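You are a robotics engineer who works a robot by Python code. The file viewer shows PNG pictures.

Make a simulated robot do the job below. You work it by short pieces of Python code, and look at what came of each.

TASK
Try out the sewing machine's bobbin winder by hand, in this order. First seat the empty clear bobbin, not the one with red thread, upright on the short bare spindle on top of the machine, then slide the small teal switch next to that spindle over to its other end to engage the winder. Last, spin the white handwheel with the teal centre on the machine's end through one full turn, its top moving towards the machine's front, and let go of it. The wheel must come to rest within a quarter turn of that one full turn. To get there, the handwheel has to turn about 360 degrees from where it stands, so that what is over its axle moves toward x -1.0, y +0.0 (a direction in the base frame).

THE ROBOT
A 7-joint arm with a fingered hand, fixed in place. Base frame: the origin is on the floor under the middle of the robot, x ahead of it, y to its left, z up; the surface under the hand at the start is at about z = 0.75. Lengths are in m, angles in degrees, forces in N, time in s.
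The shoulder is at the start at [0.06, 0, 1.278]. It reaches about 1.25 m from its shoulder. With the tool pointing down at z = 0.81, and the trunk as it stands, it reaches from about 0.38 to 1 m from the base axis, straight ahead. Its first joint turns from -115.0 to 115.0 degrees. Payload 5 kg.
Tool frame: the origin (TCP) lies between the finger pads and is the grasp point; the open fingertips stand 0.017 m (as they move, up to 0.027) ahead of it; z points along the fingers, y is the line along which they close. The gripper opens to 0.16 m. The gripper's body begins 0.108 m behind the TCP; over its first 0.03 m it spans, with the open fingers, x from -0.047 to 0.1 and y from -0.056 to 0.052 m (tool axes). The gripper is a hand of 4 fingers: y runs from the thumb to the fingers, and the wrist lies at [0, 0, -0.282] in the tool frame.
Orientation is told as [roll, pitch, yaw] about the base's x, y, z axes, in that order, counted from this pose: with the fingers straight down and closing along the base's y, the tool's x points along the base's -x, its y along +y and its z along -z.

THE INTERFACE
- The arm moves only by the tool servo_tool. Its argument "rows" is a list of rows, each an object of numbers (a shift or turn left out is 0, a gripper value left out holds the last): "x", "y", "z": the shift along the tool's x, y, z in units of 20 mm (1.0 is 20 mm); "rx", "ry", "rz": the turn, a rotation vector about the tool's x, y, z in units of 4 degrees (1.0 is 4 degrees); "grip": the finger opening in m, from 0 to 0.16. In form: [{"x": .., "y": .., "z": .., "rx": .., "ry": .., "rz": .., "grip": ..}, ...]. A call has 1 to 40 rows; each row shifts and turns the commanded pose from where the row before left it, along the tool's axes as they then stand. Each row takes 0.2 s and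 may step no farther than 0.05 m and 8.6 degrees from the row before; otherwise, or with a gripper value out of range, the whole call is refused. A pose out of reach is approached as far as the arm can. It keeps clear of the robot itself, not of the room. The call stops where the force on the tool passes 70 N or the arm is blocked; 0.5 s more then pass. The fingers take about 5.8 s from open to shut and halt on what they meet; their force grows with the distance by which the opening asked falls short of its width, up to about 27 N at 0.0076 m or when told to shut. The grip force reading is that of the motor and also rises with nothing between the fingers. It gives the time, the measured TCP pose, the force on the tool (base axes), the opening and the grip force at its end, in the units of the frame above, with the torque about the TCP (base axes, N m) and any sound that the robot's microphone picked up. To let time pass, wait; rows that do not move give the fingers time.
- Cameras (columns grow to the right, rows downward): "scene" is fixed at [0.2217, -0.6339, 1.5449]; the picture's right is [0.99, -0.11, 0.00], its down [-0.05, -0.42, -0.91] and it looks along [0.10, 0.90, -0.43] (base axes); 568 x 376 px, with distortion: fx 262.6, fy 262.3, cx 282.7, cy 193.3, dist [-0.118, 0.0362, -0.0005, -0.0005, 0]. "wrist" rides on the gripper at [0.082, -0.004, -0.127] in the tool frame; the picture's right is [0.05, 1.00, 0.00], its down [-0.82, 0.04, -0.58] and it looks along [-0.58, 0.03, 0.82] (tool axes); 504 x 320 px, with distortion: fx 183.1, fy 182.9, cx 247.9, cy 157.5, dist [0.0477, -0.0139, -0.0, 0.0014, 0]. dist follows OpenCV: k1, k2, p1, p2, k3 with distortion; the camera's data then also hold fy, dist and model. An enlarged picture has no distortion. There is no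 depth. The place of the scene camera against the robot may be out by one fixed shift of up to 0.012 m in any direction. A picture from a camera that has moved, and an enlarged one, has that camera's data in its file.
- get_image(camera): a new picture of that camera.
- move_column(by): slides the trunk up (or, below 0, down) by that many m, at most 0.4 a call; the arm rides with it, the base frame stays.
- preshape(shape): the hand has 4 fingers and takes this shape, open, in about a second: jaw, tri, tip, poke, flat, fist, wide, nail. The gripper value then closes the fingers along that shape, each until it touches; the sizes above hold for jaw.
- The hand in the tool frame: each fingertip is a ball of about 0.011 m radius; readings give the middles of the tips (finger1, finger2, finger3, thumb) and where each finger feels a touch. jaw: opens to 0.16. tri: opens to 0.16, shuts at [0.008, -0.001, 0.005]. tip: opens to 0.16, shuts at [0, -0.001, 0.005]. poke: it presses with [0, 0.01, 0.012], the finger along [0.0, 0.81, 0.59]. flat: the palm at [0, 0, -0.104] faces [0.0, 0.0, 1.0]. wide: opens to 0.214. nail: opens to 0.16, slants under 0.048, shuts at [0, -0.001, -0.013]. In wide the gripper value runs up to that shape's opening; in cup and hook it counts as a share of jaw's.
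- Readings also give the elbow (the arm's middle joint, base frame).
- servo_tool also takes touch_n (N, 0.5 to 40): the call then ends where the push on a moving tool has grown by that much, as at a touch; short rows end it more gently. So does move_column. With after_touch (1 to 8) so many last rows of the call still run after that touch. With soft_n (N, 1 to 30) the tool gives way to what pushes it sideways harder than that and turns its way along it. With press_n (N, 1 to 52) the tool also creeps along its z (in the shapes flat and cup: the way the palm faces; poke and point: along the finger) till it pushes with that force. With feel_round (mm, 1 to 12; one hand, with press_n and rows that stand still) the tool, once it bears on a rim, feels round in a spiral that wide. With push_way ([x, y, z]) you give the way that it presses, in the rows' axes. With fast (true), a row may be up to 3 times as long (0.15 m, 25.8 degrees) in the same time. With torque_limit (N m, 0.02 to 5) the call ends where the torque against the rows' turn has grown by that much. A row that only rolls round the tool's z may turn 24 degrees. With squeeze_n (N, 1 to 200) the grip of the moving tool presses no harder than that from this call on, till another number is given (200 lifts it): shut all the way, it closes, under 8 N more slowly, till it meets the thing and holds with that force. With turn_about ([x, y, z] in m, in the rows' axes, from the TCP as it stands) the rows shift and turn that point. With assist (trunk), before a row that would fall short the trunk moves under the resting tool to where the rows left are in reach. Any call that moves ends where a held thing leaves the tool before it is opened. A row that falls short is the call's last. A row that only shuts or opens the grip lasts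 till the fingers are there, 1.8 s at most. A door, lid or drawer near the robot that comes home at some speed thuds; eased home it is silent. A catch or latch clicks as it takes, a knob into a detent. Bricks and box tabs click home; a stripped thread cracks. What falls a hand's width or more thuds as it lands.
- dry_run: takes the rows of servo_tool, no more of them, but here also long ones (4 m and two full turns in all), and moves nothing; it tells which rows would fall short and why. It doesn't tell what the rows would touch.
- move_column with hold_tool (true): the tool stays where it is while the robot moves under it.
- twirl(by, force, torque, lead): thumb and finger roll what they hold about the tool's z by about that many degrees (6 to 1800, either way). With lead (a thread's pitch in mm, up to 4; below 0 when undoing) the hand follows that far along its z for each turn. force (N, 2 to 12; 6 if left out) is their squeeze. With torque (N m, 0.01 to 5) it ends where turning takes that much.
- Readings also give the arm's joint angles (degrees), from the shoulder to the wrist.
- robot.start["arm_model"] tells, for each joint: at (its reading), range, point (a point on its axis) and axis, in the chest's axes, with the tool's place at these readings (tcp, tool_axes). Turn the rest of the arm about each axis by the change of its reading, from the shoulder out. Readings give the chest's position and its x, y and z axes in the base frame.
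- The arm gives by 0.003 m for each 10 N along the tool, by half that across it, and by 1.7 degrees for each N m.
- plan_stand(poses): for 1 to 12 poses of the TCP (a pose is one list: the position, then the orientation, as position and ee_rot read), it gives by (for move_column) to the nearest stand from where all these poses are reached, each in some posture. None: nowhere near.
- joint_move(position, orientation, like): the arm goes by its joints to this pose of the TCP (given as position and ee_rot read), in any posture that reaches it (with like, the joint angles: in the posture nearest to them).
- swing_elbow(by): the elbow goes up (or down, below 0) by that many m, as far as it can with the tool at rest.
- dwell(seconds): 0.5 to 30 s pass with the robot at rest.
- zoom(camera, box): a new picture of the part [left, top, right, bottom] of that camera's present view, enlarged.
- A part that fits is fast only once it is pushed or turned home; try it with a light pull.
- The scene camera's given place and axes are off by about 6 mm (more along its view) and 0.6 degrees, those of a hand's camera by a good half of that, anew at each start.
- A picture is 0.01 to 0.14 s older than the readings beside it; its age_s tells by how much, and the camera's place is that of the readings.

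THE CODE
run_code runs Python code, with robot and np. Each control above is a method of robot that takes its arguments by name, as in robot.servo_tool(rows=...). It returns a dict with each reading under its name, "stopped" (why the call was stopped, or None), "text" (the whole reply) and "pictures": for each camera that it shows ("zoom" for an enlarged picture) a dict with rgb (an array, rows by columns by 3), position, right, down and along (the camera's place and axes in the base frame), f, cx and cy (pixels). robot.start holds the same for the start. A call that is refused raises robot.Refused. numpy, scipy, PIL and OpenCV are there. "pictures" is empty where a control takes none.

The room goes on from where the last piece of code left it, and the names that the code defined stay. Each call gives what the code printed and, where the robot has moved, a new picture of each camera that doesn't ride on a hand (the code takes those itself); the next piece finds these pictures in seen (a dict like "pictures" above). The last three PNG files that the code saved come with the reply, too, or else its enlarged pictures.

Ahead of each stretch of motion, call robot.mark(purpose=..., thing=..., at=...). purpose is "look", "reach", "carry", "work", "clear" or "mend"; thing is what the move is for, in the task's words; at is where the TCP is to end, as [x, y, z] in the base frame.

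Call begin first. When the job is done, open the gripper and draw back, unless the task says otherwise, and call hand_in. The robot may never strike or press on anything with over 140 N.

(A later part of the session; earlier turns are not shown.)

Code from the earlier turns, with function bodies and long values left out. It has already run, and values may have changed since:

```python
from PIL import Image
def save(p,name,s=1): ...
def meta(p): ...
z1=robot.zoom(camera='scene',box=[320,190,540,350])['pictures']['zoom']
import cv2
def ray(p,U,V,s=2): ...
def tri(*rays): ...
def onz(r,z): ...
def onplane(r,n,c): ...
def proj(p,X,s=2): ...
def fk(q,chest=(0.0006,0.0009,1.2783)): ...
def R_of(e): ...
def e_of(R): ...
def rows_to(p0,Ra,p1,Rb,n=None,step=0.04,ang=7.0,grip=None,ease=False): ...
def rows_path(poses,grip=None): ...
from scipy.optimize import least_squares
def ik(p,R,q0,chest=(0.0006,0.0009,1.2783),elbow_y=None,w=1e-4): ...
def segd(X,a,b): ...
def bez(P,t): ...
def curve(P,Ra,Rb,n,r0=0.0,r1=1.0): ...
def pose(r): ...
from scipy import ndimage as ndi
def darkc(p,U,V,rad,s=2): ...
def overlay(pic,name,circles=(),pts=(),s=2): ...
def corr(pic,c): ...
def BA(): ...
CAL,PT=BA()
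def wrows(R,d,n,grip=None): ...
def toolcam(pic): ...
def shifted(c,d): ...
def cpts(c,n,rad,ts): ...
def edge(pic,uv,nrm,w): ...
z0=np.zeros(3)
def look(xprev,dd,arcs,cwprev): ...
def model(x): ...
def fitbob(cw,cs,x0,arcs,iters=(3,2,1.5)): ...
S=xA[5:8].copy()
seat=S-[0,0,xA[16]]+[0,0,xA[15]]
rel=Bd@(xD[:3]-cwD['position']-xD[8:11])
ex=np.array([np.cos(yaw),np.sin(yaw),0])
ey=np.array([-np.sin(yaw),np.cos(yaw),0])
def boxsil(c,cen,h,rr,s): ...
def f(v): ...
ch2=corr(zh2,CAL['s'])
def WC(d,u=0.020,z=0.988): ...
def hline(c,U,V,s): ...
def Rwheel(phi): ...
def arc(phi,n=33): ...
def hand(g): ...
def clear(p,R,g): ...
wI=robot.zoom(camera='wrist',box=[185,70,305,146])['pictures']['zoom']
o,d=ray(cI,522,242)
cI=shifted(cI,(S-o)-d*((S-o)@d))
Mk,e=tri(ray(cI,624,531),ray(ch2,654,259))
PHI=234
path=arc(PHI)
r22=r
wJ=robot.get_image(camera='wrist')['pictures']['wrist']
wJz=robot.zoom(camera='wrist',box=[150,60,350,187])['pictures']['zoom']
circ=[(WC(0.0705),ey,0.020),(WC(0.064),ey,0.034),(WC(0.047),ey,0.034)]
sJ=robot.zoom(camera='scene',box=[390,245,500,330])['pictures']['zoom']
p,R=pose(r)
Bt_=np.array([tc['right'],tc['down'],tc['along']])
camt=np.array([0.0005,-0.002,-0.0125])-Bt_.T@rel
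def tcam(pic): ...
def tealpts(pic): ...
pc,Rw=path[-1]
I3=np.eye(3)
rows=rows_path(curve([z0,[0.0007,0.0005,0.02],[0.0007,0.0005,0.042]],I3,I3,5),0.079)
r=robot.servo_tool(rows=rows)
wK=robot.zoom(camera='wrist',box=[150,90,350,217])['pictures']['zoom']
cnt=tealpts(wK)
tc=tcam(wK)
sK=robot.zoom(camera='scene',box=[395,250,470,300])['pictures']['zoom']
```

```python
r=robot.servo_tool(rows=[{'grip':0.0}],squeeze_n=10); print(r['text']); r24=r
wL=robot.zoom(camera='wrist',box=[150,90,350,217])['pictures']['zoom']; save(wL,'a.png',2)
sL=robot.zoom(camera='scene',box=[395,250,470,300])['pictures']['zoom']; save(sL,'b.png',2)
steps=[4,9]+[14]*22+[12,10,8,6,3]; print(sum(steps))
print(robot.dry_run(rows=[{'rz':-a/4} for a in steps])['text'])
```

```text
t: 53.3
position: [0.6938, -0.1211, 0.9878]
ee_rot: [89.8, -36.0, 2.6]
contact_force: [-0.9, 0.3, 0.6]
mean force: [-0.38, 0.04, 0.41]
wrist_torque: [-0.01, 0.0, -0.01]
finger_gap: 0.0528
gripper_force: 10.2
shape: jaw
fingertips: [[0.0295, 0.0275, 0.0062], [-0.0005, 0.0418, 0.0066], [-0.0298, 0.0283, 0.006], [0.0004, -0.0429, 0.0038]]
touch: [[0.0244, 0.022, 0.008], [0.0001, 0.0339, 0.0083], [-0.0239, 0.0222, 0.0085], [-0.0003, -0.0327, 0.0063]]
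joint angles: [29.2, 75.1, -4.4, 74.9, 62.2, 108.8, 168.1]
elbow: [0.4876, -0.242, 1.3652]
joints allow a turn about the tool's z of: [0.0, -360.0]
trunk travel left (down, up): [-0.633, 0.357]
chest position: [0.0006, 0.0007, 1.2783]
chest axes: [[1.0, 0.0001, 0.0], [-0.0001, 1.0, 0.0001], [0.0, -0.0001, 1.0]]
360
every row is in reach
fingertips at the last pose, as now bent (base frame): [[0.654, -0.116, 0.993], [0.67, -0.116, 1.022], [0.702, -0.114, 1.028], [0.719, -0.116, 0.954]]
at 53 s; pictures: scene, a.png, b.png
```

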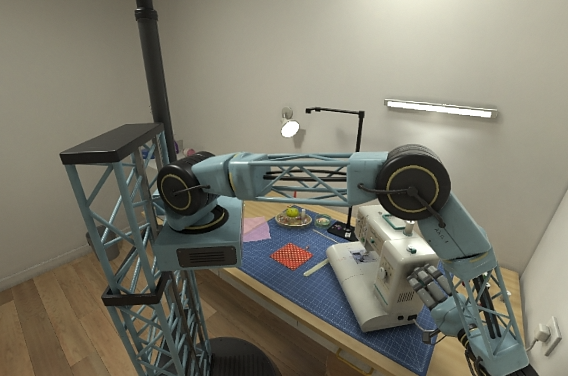

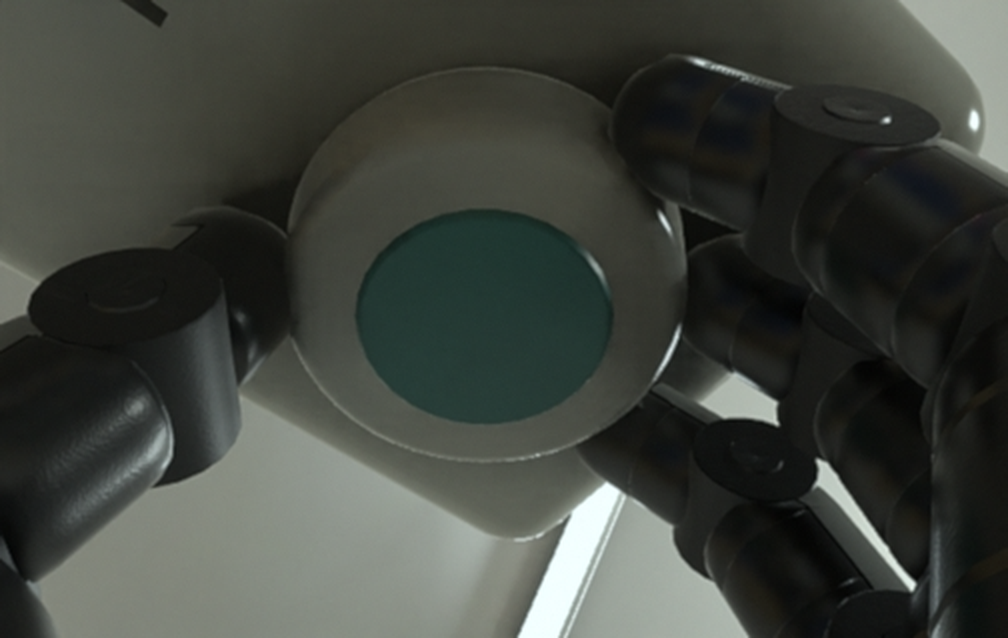

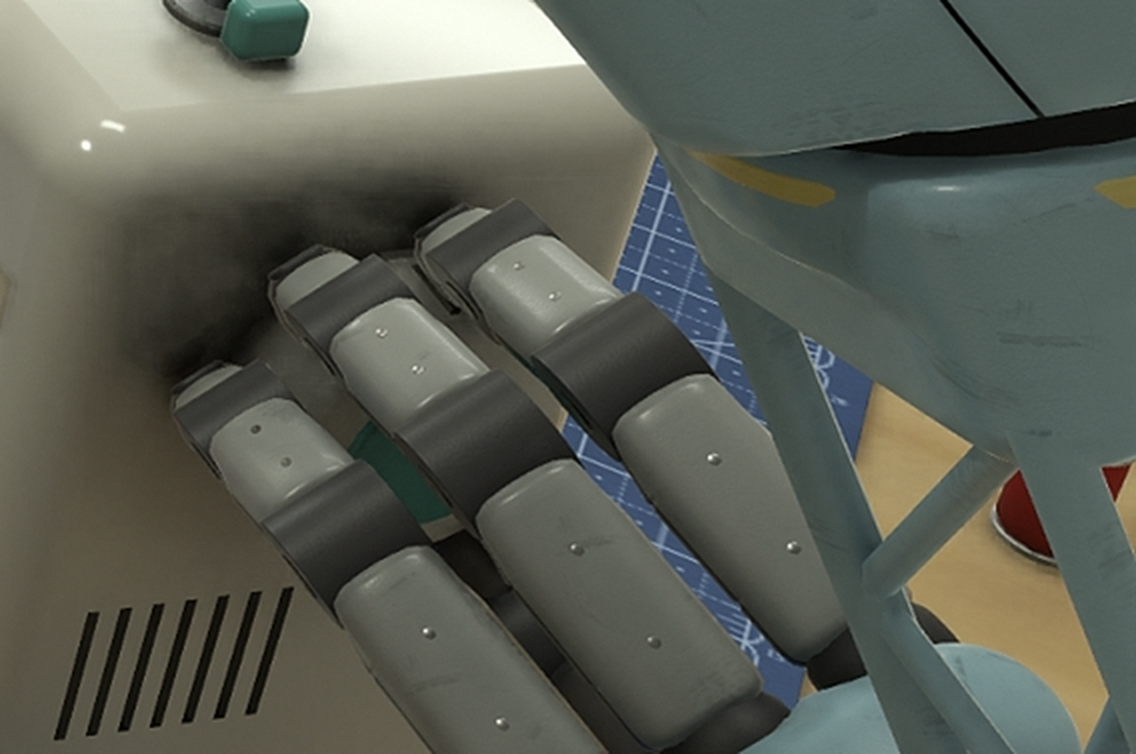

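```python
robot.mark(purpose='work',thing='white handwheel',at=[float(v) for v in r24['position']])
st1=[4,9,13,14,14,14,14,14,12,8,4]; print(sum(st1))
r=robot.servo_tool(rows=[{'rz':-a/4} for a in st1],torque_limit=0.8); print(r['text']); r25=r
wM=robot.zoom(camera='wrist',box=[150,90,350,217])['pictures']['zoom']; save(wM,'a.png',2)
sM=robot.zoom(camera='scene',box=[375,235,480,305])['pictures']['zoom']; save(sM,'b.png',2)
```

```text
120
t: 56.0
position: [0.6938, -0.1211, 0.9882]
ee_rot: [-89.9, -24.4, -177.4]
contact_force: [0.2, -2.9, -0.2]
wrist_torque: [-0.05, 0.05, 0.03]
finger_gap: 0.0526
gripper_force: 10.2
shape: jaw
fingertips: [[0.0295, 0.0275, 0.0062], [-0.0005, 0.0418, 0.0066], [-0.0298, 0.0283, 0.006], [0.0004, -0.0429, 0.0038]]
touch: [[0.0242, 0.0222, 0.0081], [0.0001, 0.0338, 0.0085], [-0.024, 0.0215, 0.008], [-0.0003, -0.0329, 0.0056]]
joint angles: [43.8, 77.0, 19.4, 74.9, 45.1, 96.4, 57.8]
elbow: [0.4257, -0.3339, 1.3516]
joints allow a turn about the tool's z of: [120.0, -270.0]
trunk travel left (down, up): [-0.633, 0.357]
chest position: [0.0005, 0.0006, 1.2782]
chest axes: [[1.0, 0.0, 0.0], [0.0, 1.0, 0.0002], [0.0, -0.0002, 1.0]]
at 56 s; pictures: scene, a.png, b.png
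```

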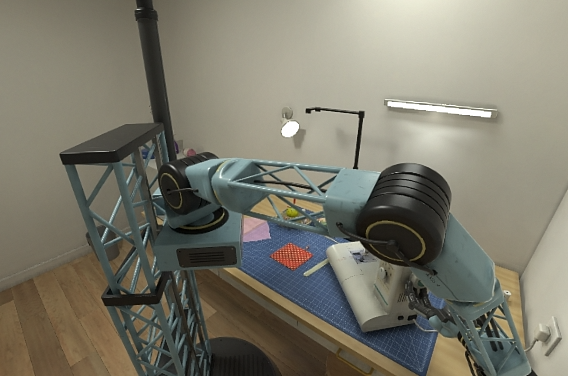

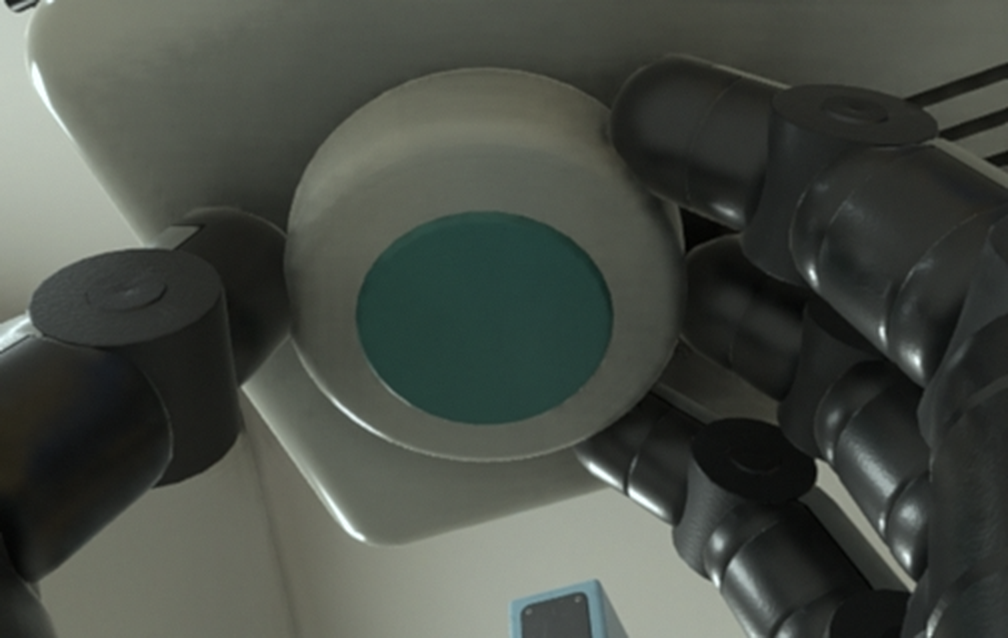

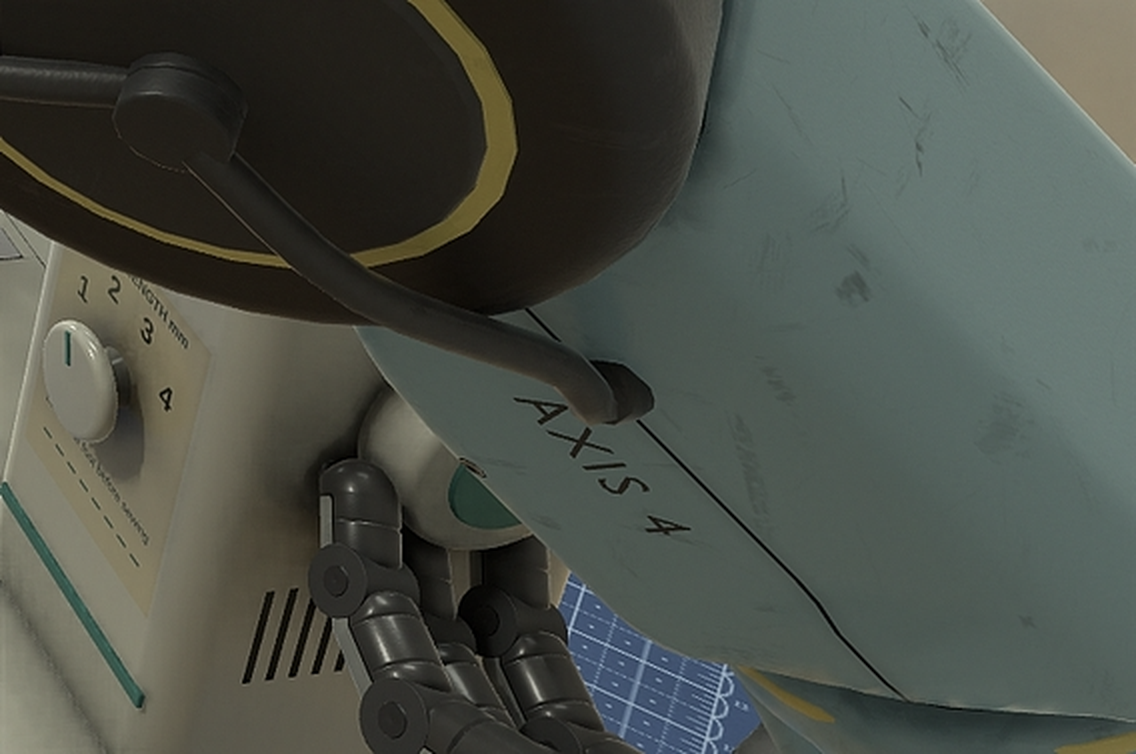

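```python
st2=[4,9]+[14]*13+[13,11,9,7,5]; print(sum(st2))
r=robot.servo_tool(rows=[{'rz':-a/4} for a in st2],torque_limit=0.8); print(r['text']); r26=r
wN=robot.zoom(camera='wrist',box=[150,90,350,217])['pictures']['zoom']
ims=[np.clip((p['rgb'][130:250,130:370].astype(float)/255)**0.5*330,0,255).astype(np.uint8) for p in (wK,wL,wM,wN)]
Image.fromarray(np.vstack([np.hstack(ims[:2]),np.hstack(ims[2:])])).resize((1440,720),Image.LANCZOS).save('a.png')
```

```text
240
t: 60.4
position: [0.6937, -0.1212, 0.988]
ee_rot: [89.7, -36.2, 2.8]
contact_force: [-1.0, -1.1, 0.1]
wrist_torque: [0.05, 0.04, -0.01]
finger_gap: 0.0528
gripper_force: 9.9
shape: jaw
fingertips: [[0.0295, 0.0275, 0.0062], [-0.0005, 0.0418, 0.0066], [-0.0298, 0.0283, 0.006], [-0.001, -0.0429, 0.0037]]
touch: [[0.024, 0.022, 0.0075], [-0.0006, 0.033, 0.0081], [-0.025, 0.0223, 0.0078], [-0.0008, -0.0321, 0.0058]]
joint angles: [68.5, 103.3, 72.8, 74.9, -6.6, 83.2, -146.0]
elbow: [0.273, -0.4309, 1.1533]
joints allow a turn about the tool's z of: [360.0, -20.0]
trunk travel left (down, up): [-0.633, 0.357]
chest position: [0.0006, 0.0004, 1.2783]
chest axes: [[1.0, 0.0001, 0.0], [-0.0001, 1.0, 0.0003], [0.0, -0.0003, 1.0]]
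at 60 s; pictures: scene, a.png
```

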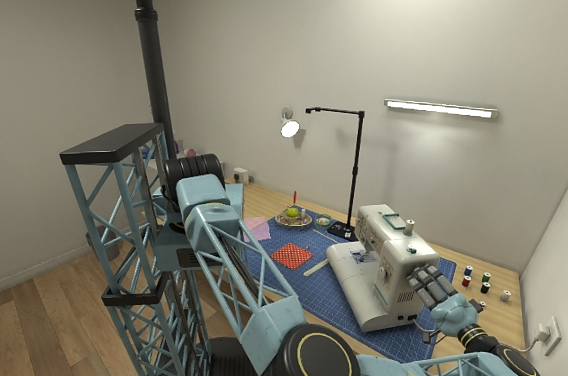

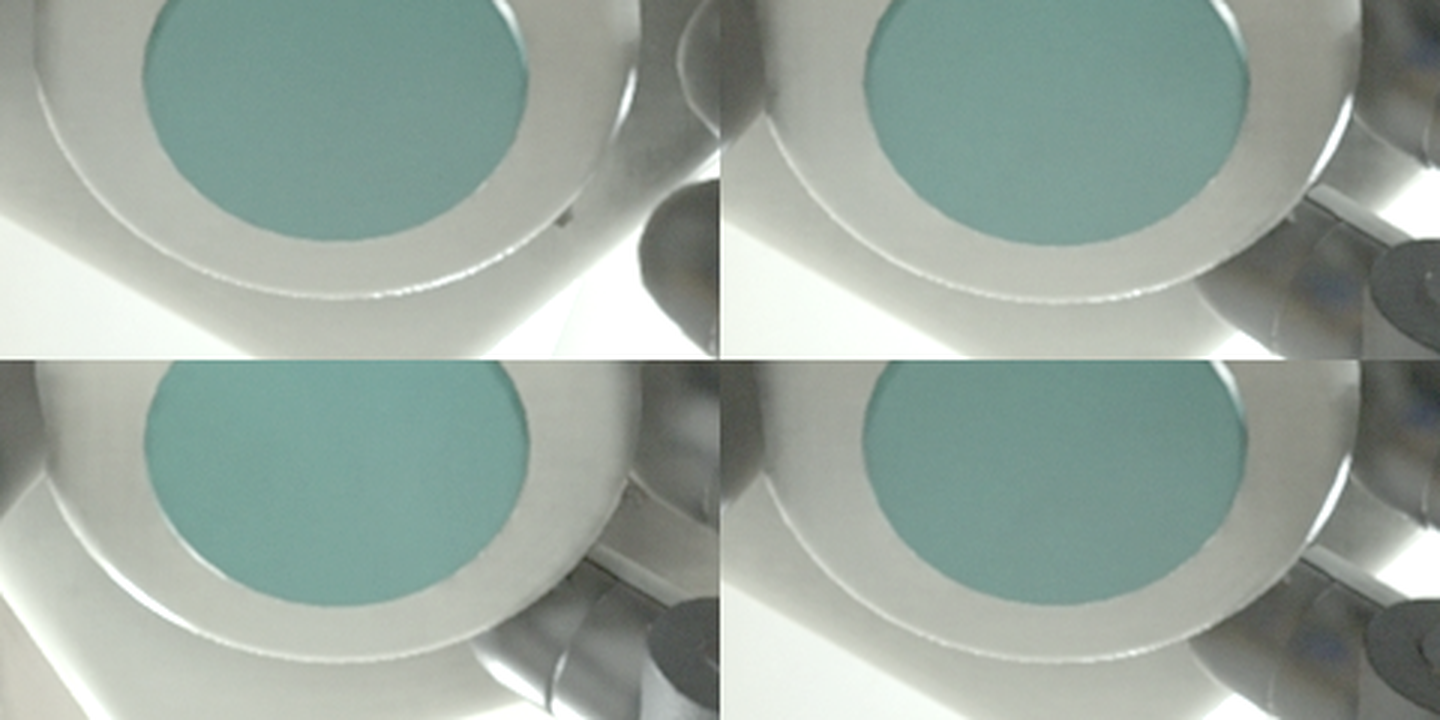

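```python
p,R=pose(r26)
pend=p-0.075*ey-0.03*ex+[0,0,0.03]
robot.mark(purpose='clear',thing='white handwheel',at=[float(v) for v in pend])
rows=[{'grip':0.085}]+rows_path(curve([p,p-0.055*ey,pend],Rw,Rw,7),0.12)
print(robot.dry_run(rows=rows)['text'])
r=robot.servo_tool(rows=rows); print(r['text']); r27=r
zE=robot.zoom(camera='scene',box=[385,235,460,295])['pictures']['zoom']; overlay(corr(zE,CAL['s']),'a.png',[],[Mk,seat])
zF=robot.zoom(camera='scene',box=[320,190,540,350])['pictures']['zoom']
Image.fromarray(np.vstack([z1['rgb'],zF['rgb']])).resize((852,1131),Image.LANCZOS).save('b.png')
sZ=robot.zoom(camera='scene',box=[396,234,426,254])['pictures']['zoom']; save(sZ,'c.png',2)
```

```text
every row is in reach
fingertips at the last pose, as now bent (base frame): [[0.627, -0.193, 1.023], [0.643, -0.192, 1.052], [0.675, -0.191, 1.059], [0.693, -0.192, 0.983]]
t: 63.5
position: [0.6672, -0.1971, 1.0167]
ee_rot: [89.7, -36.1, 2.9]
contact_force: [0.0, 0.2, 0.0]
wrist_torque: [0.0, 0.0, 0.02]
finger_gap: 0.1204
gripper_force: 0.1
shape: jaw
fingertips: [[0.0294, 0.0704, 0.0058], [0.0009, 0.0715, 0.0054], [-0.0299, 0.0706, 0.0074], [0.0, -0.0729, 0.0034]]
joint angles: [72.7, 100.5, 73.0, 72.6, -5.7, 90.1, -145.2]
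elbow: [0.2438, -0.4551, 1.1731]
joints allow a turn about the tool's z of: [360.0, -30.0]
trunk travel left (down, up): [-0.633, 0.357]
chest position: [0.0007, 0.0006, 1.2782]
chest axes: [[1.0, 0.0001, -0.0002], [-0.0001, 1.0, 0.0002], [0.0002, -0.0002, 1.0]]
at 63 s; pictures: scene, a.png, b.png, c.png
```

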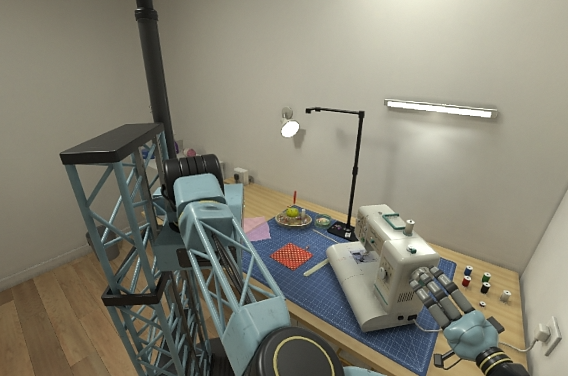

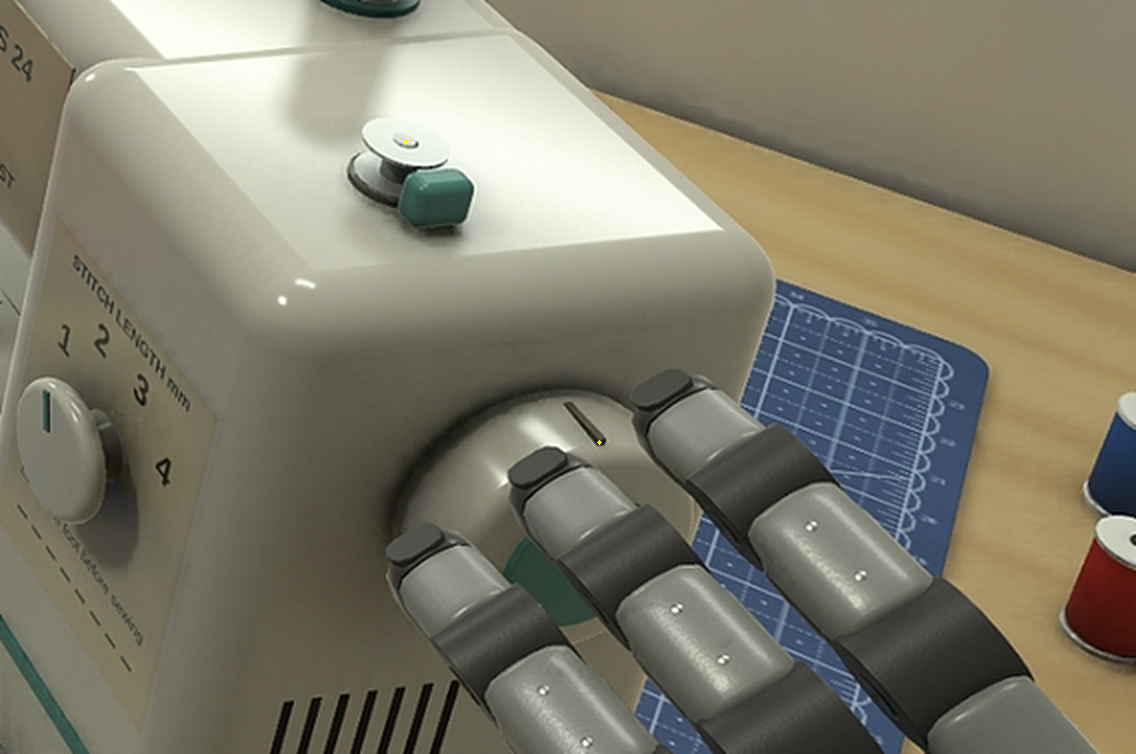

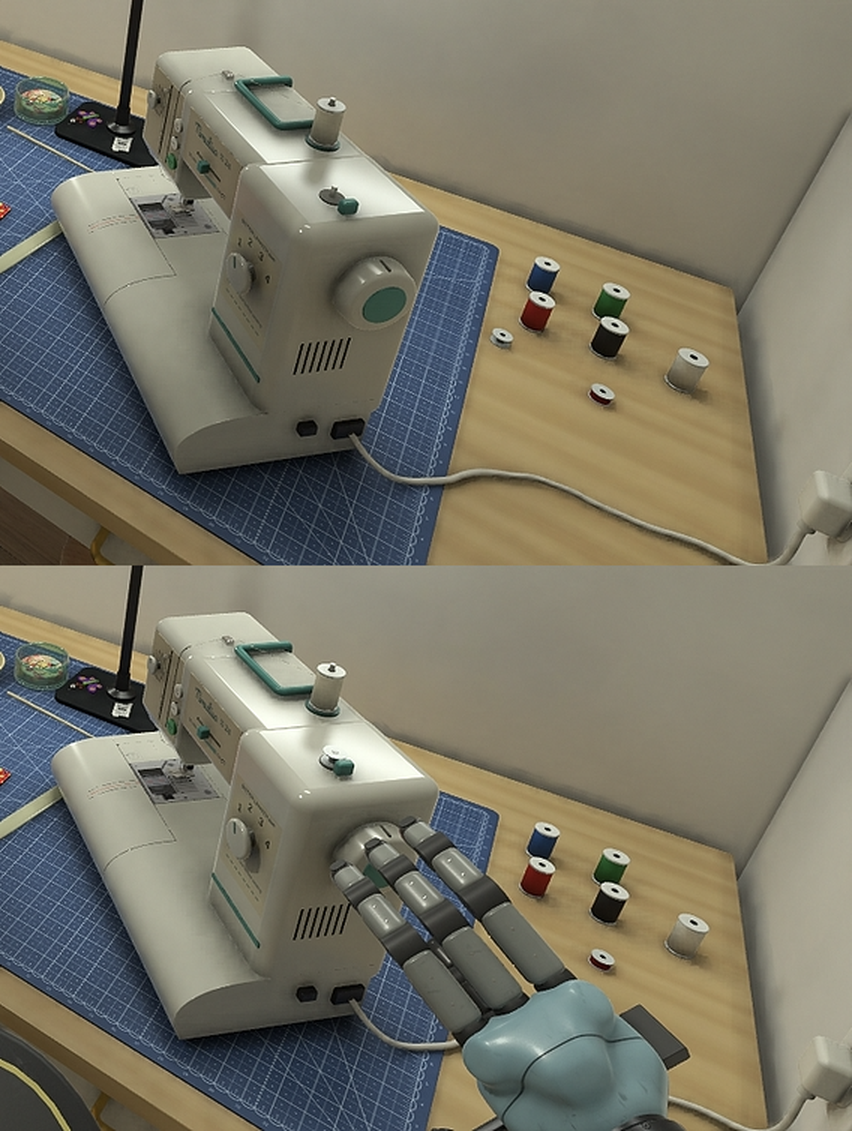

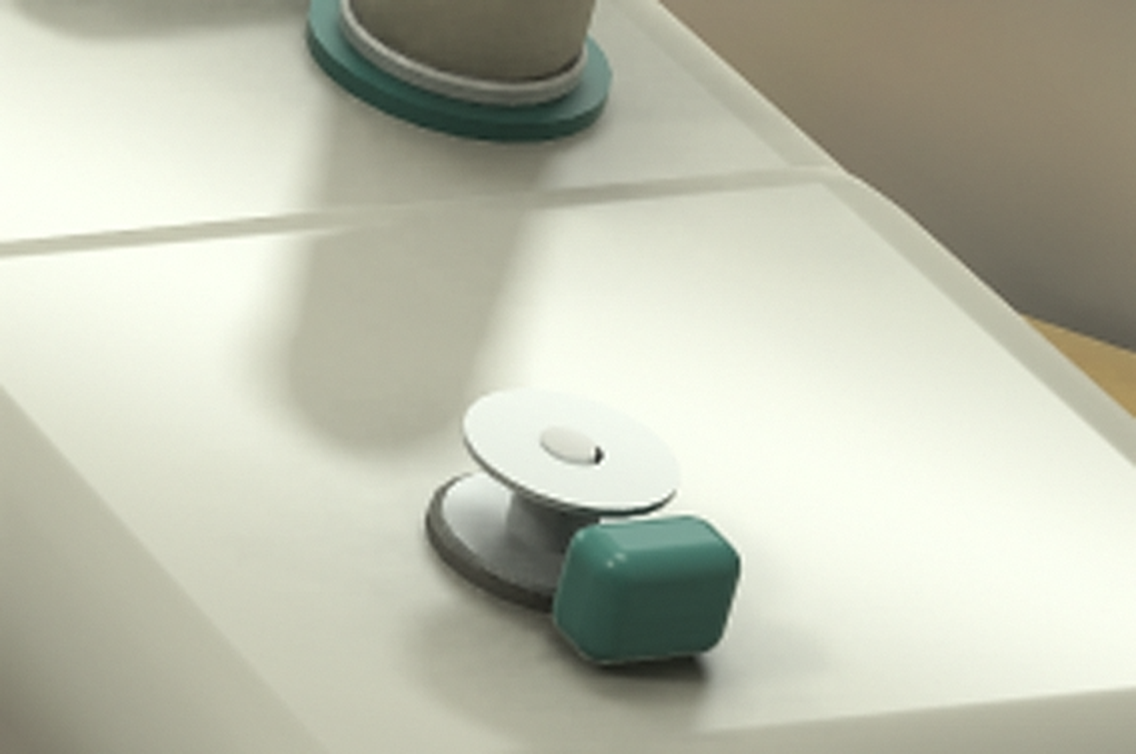

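Request:
hand_in()

```text
Handed in.
```

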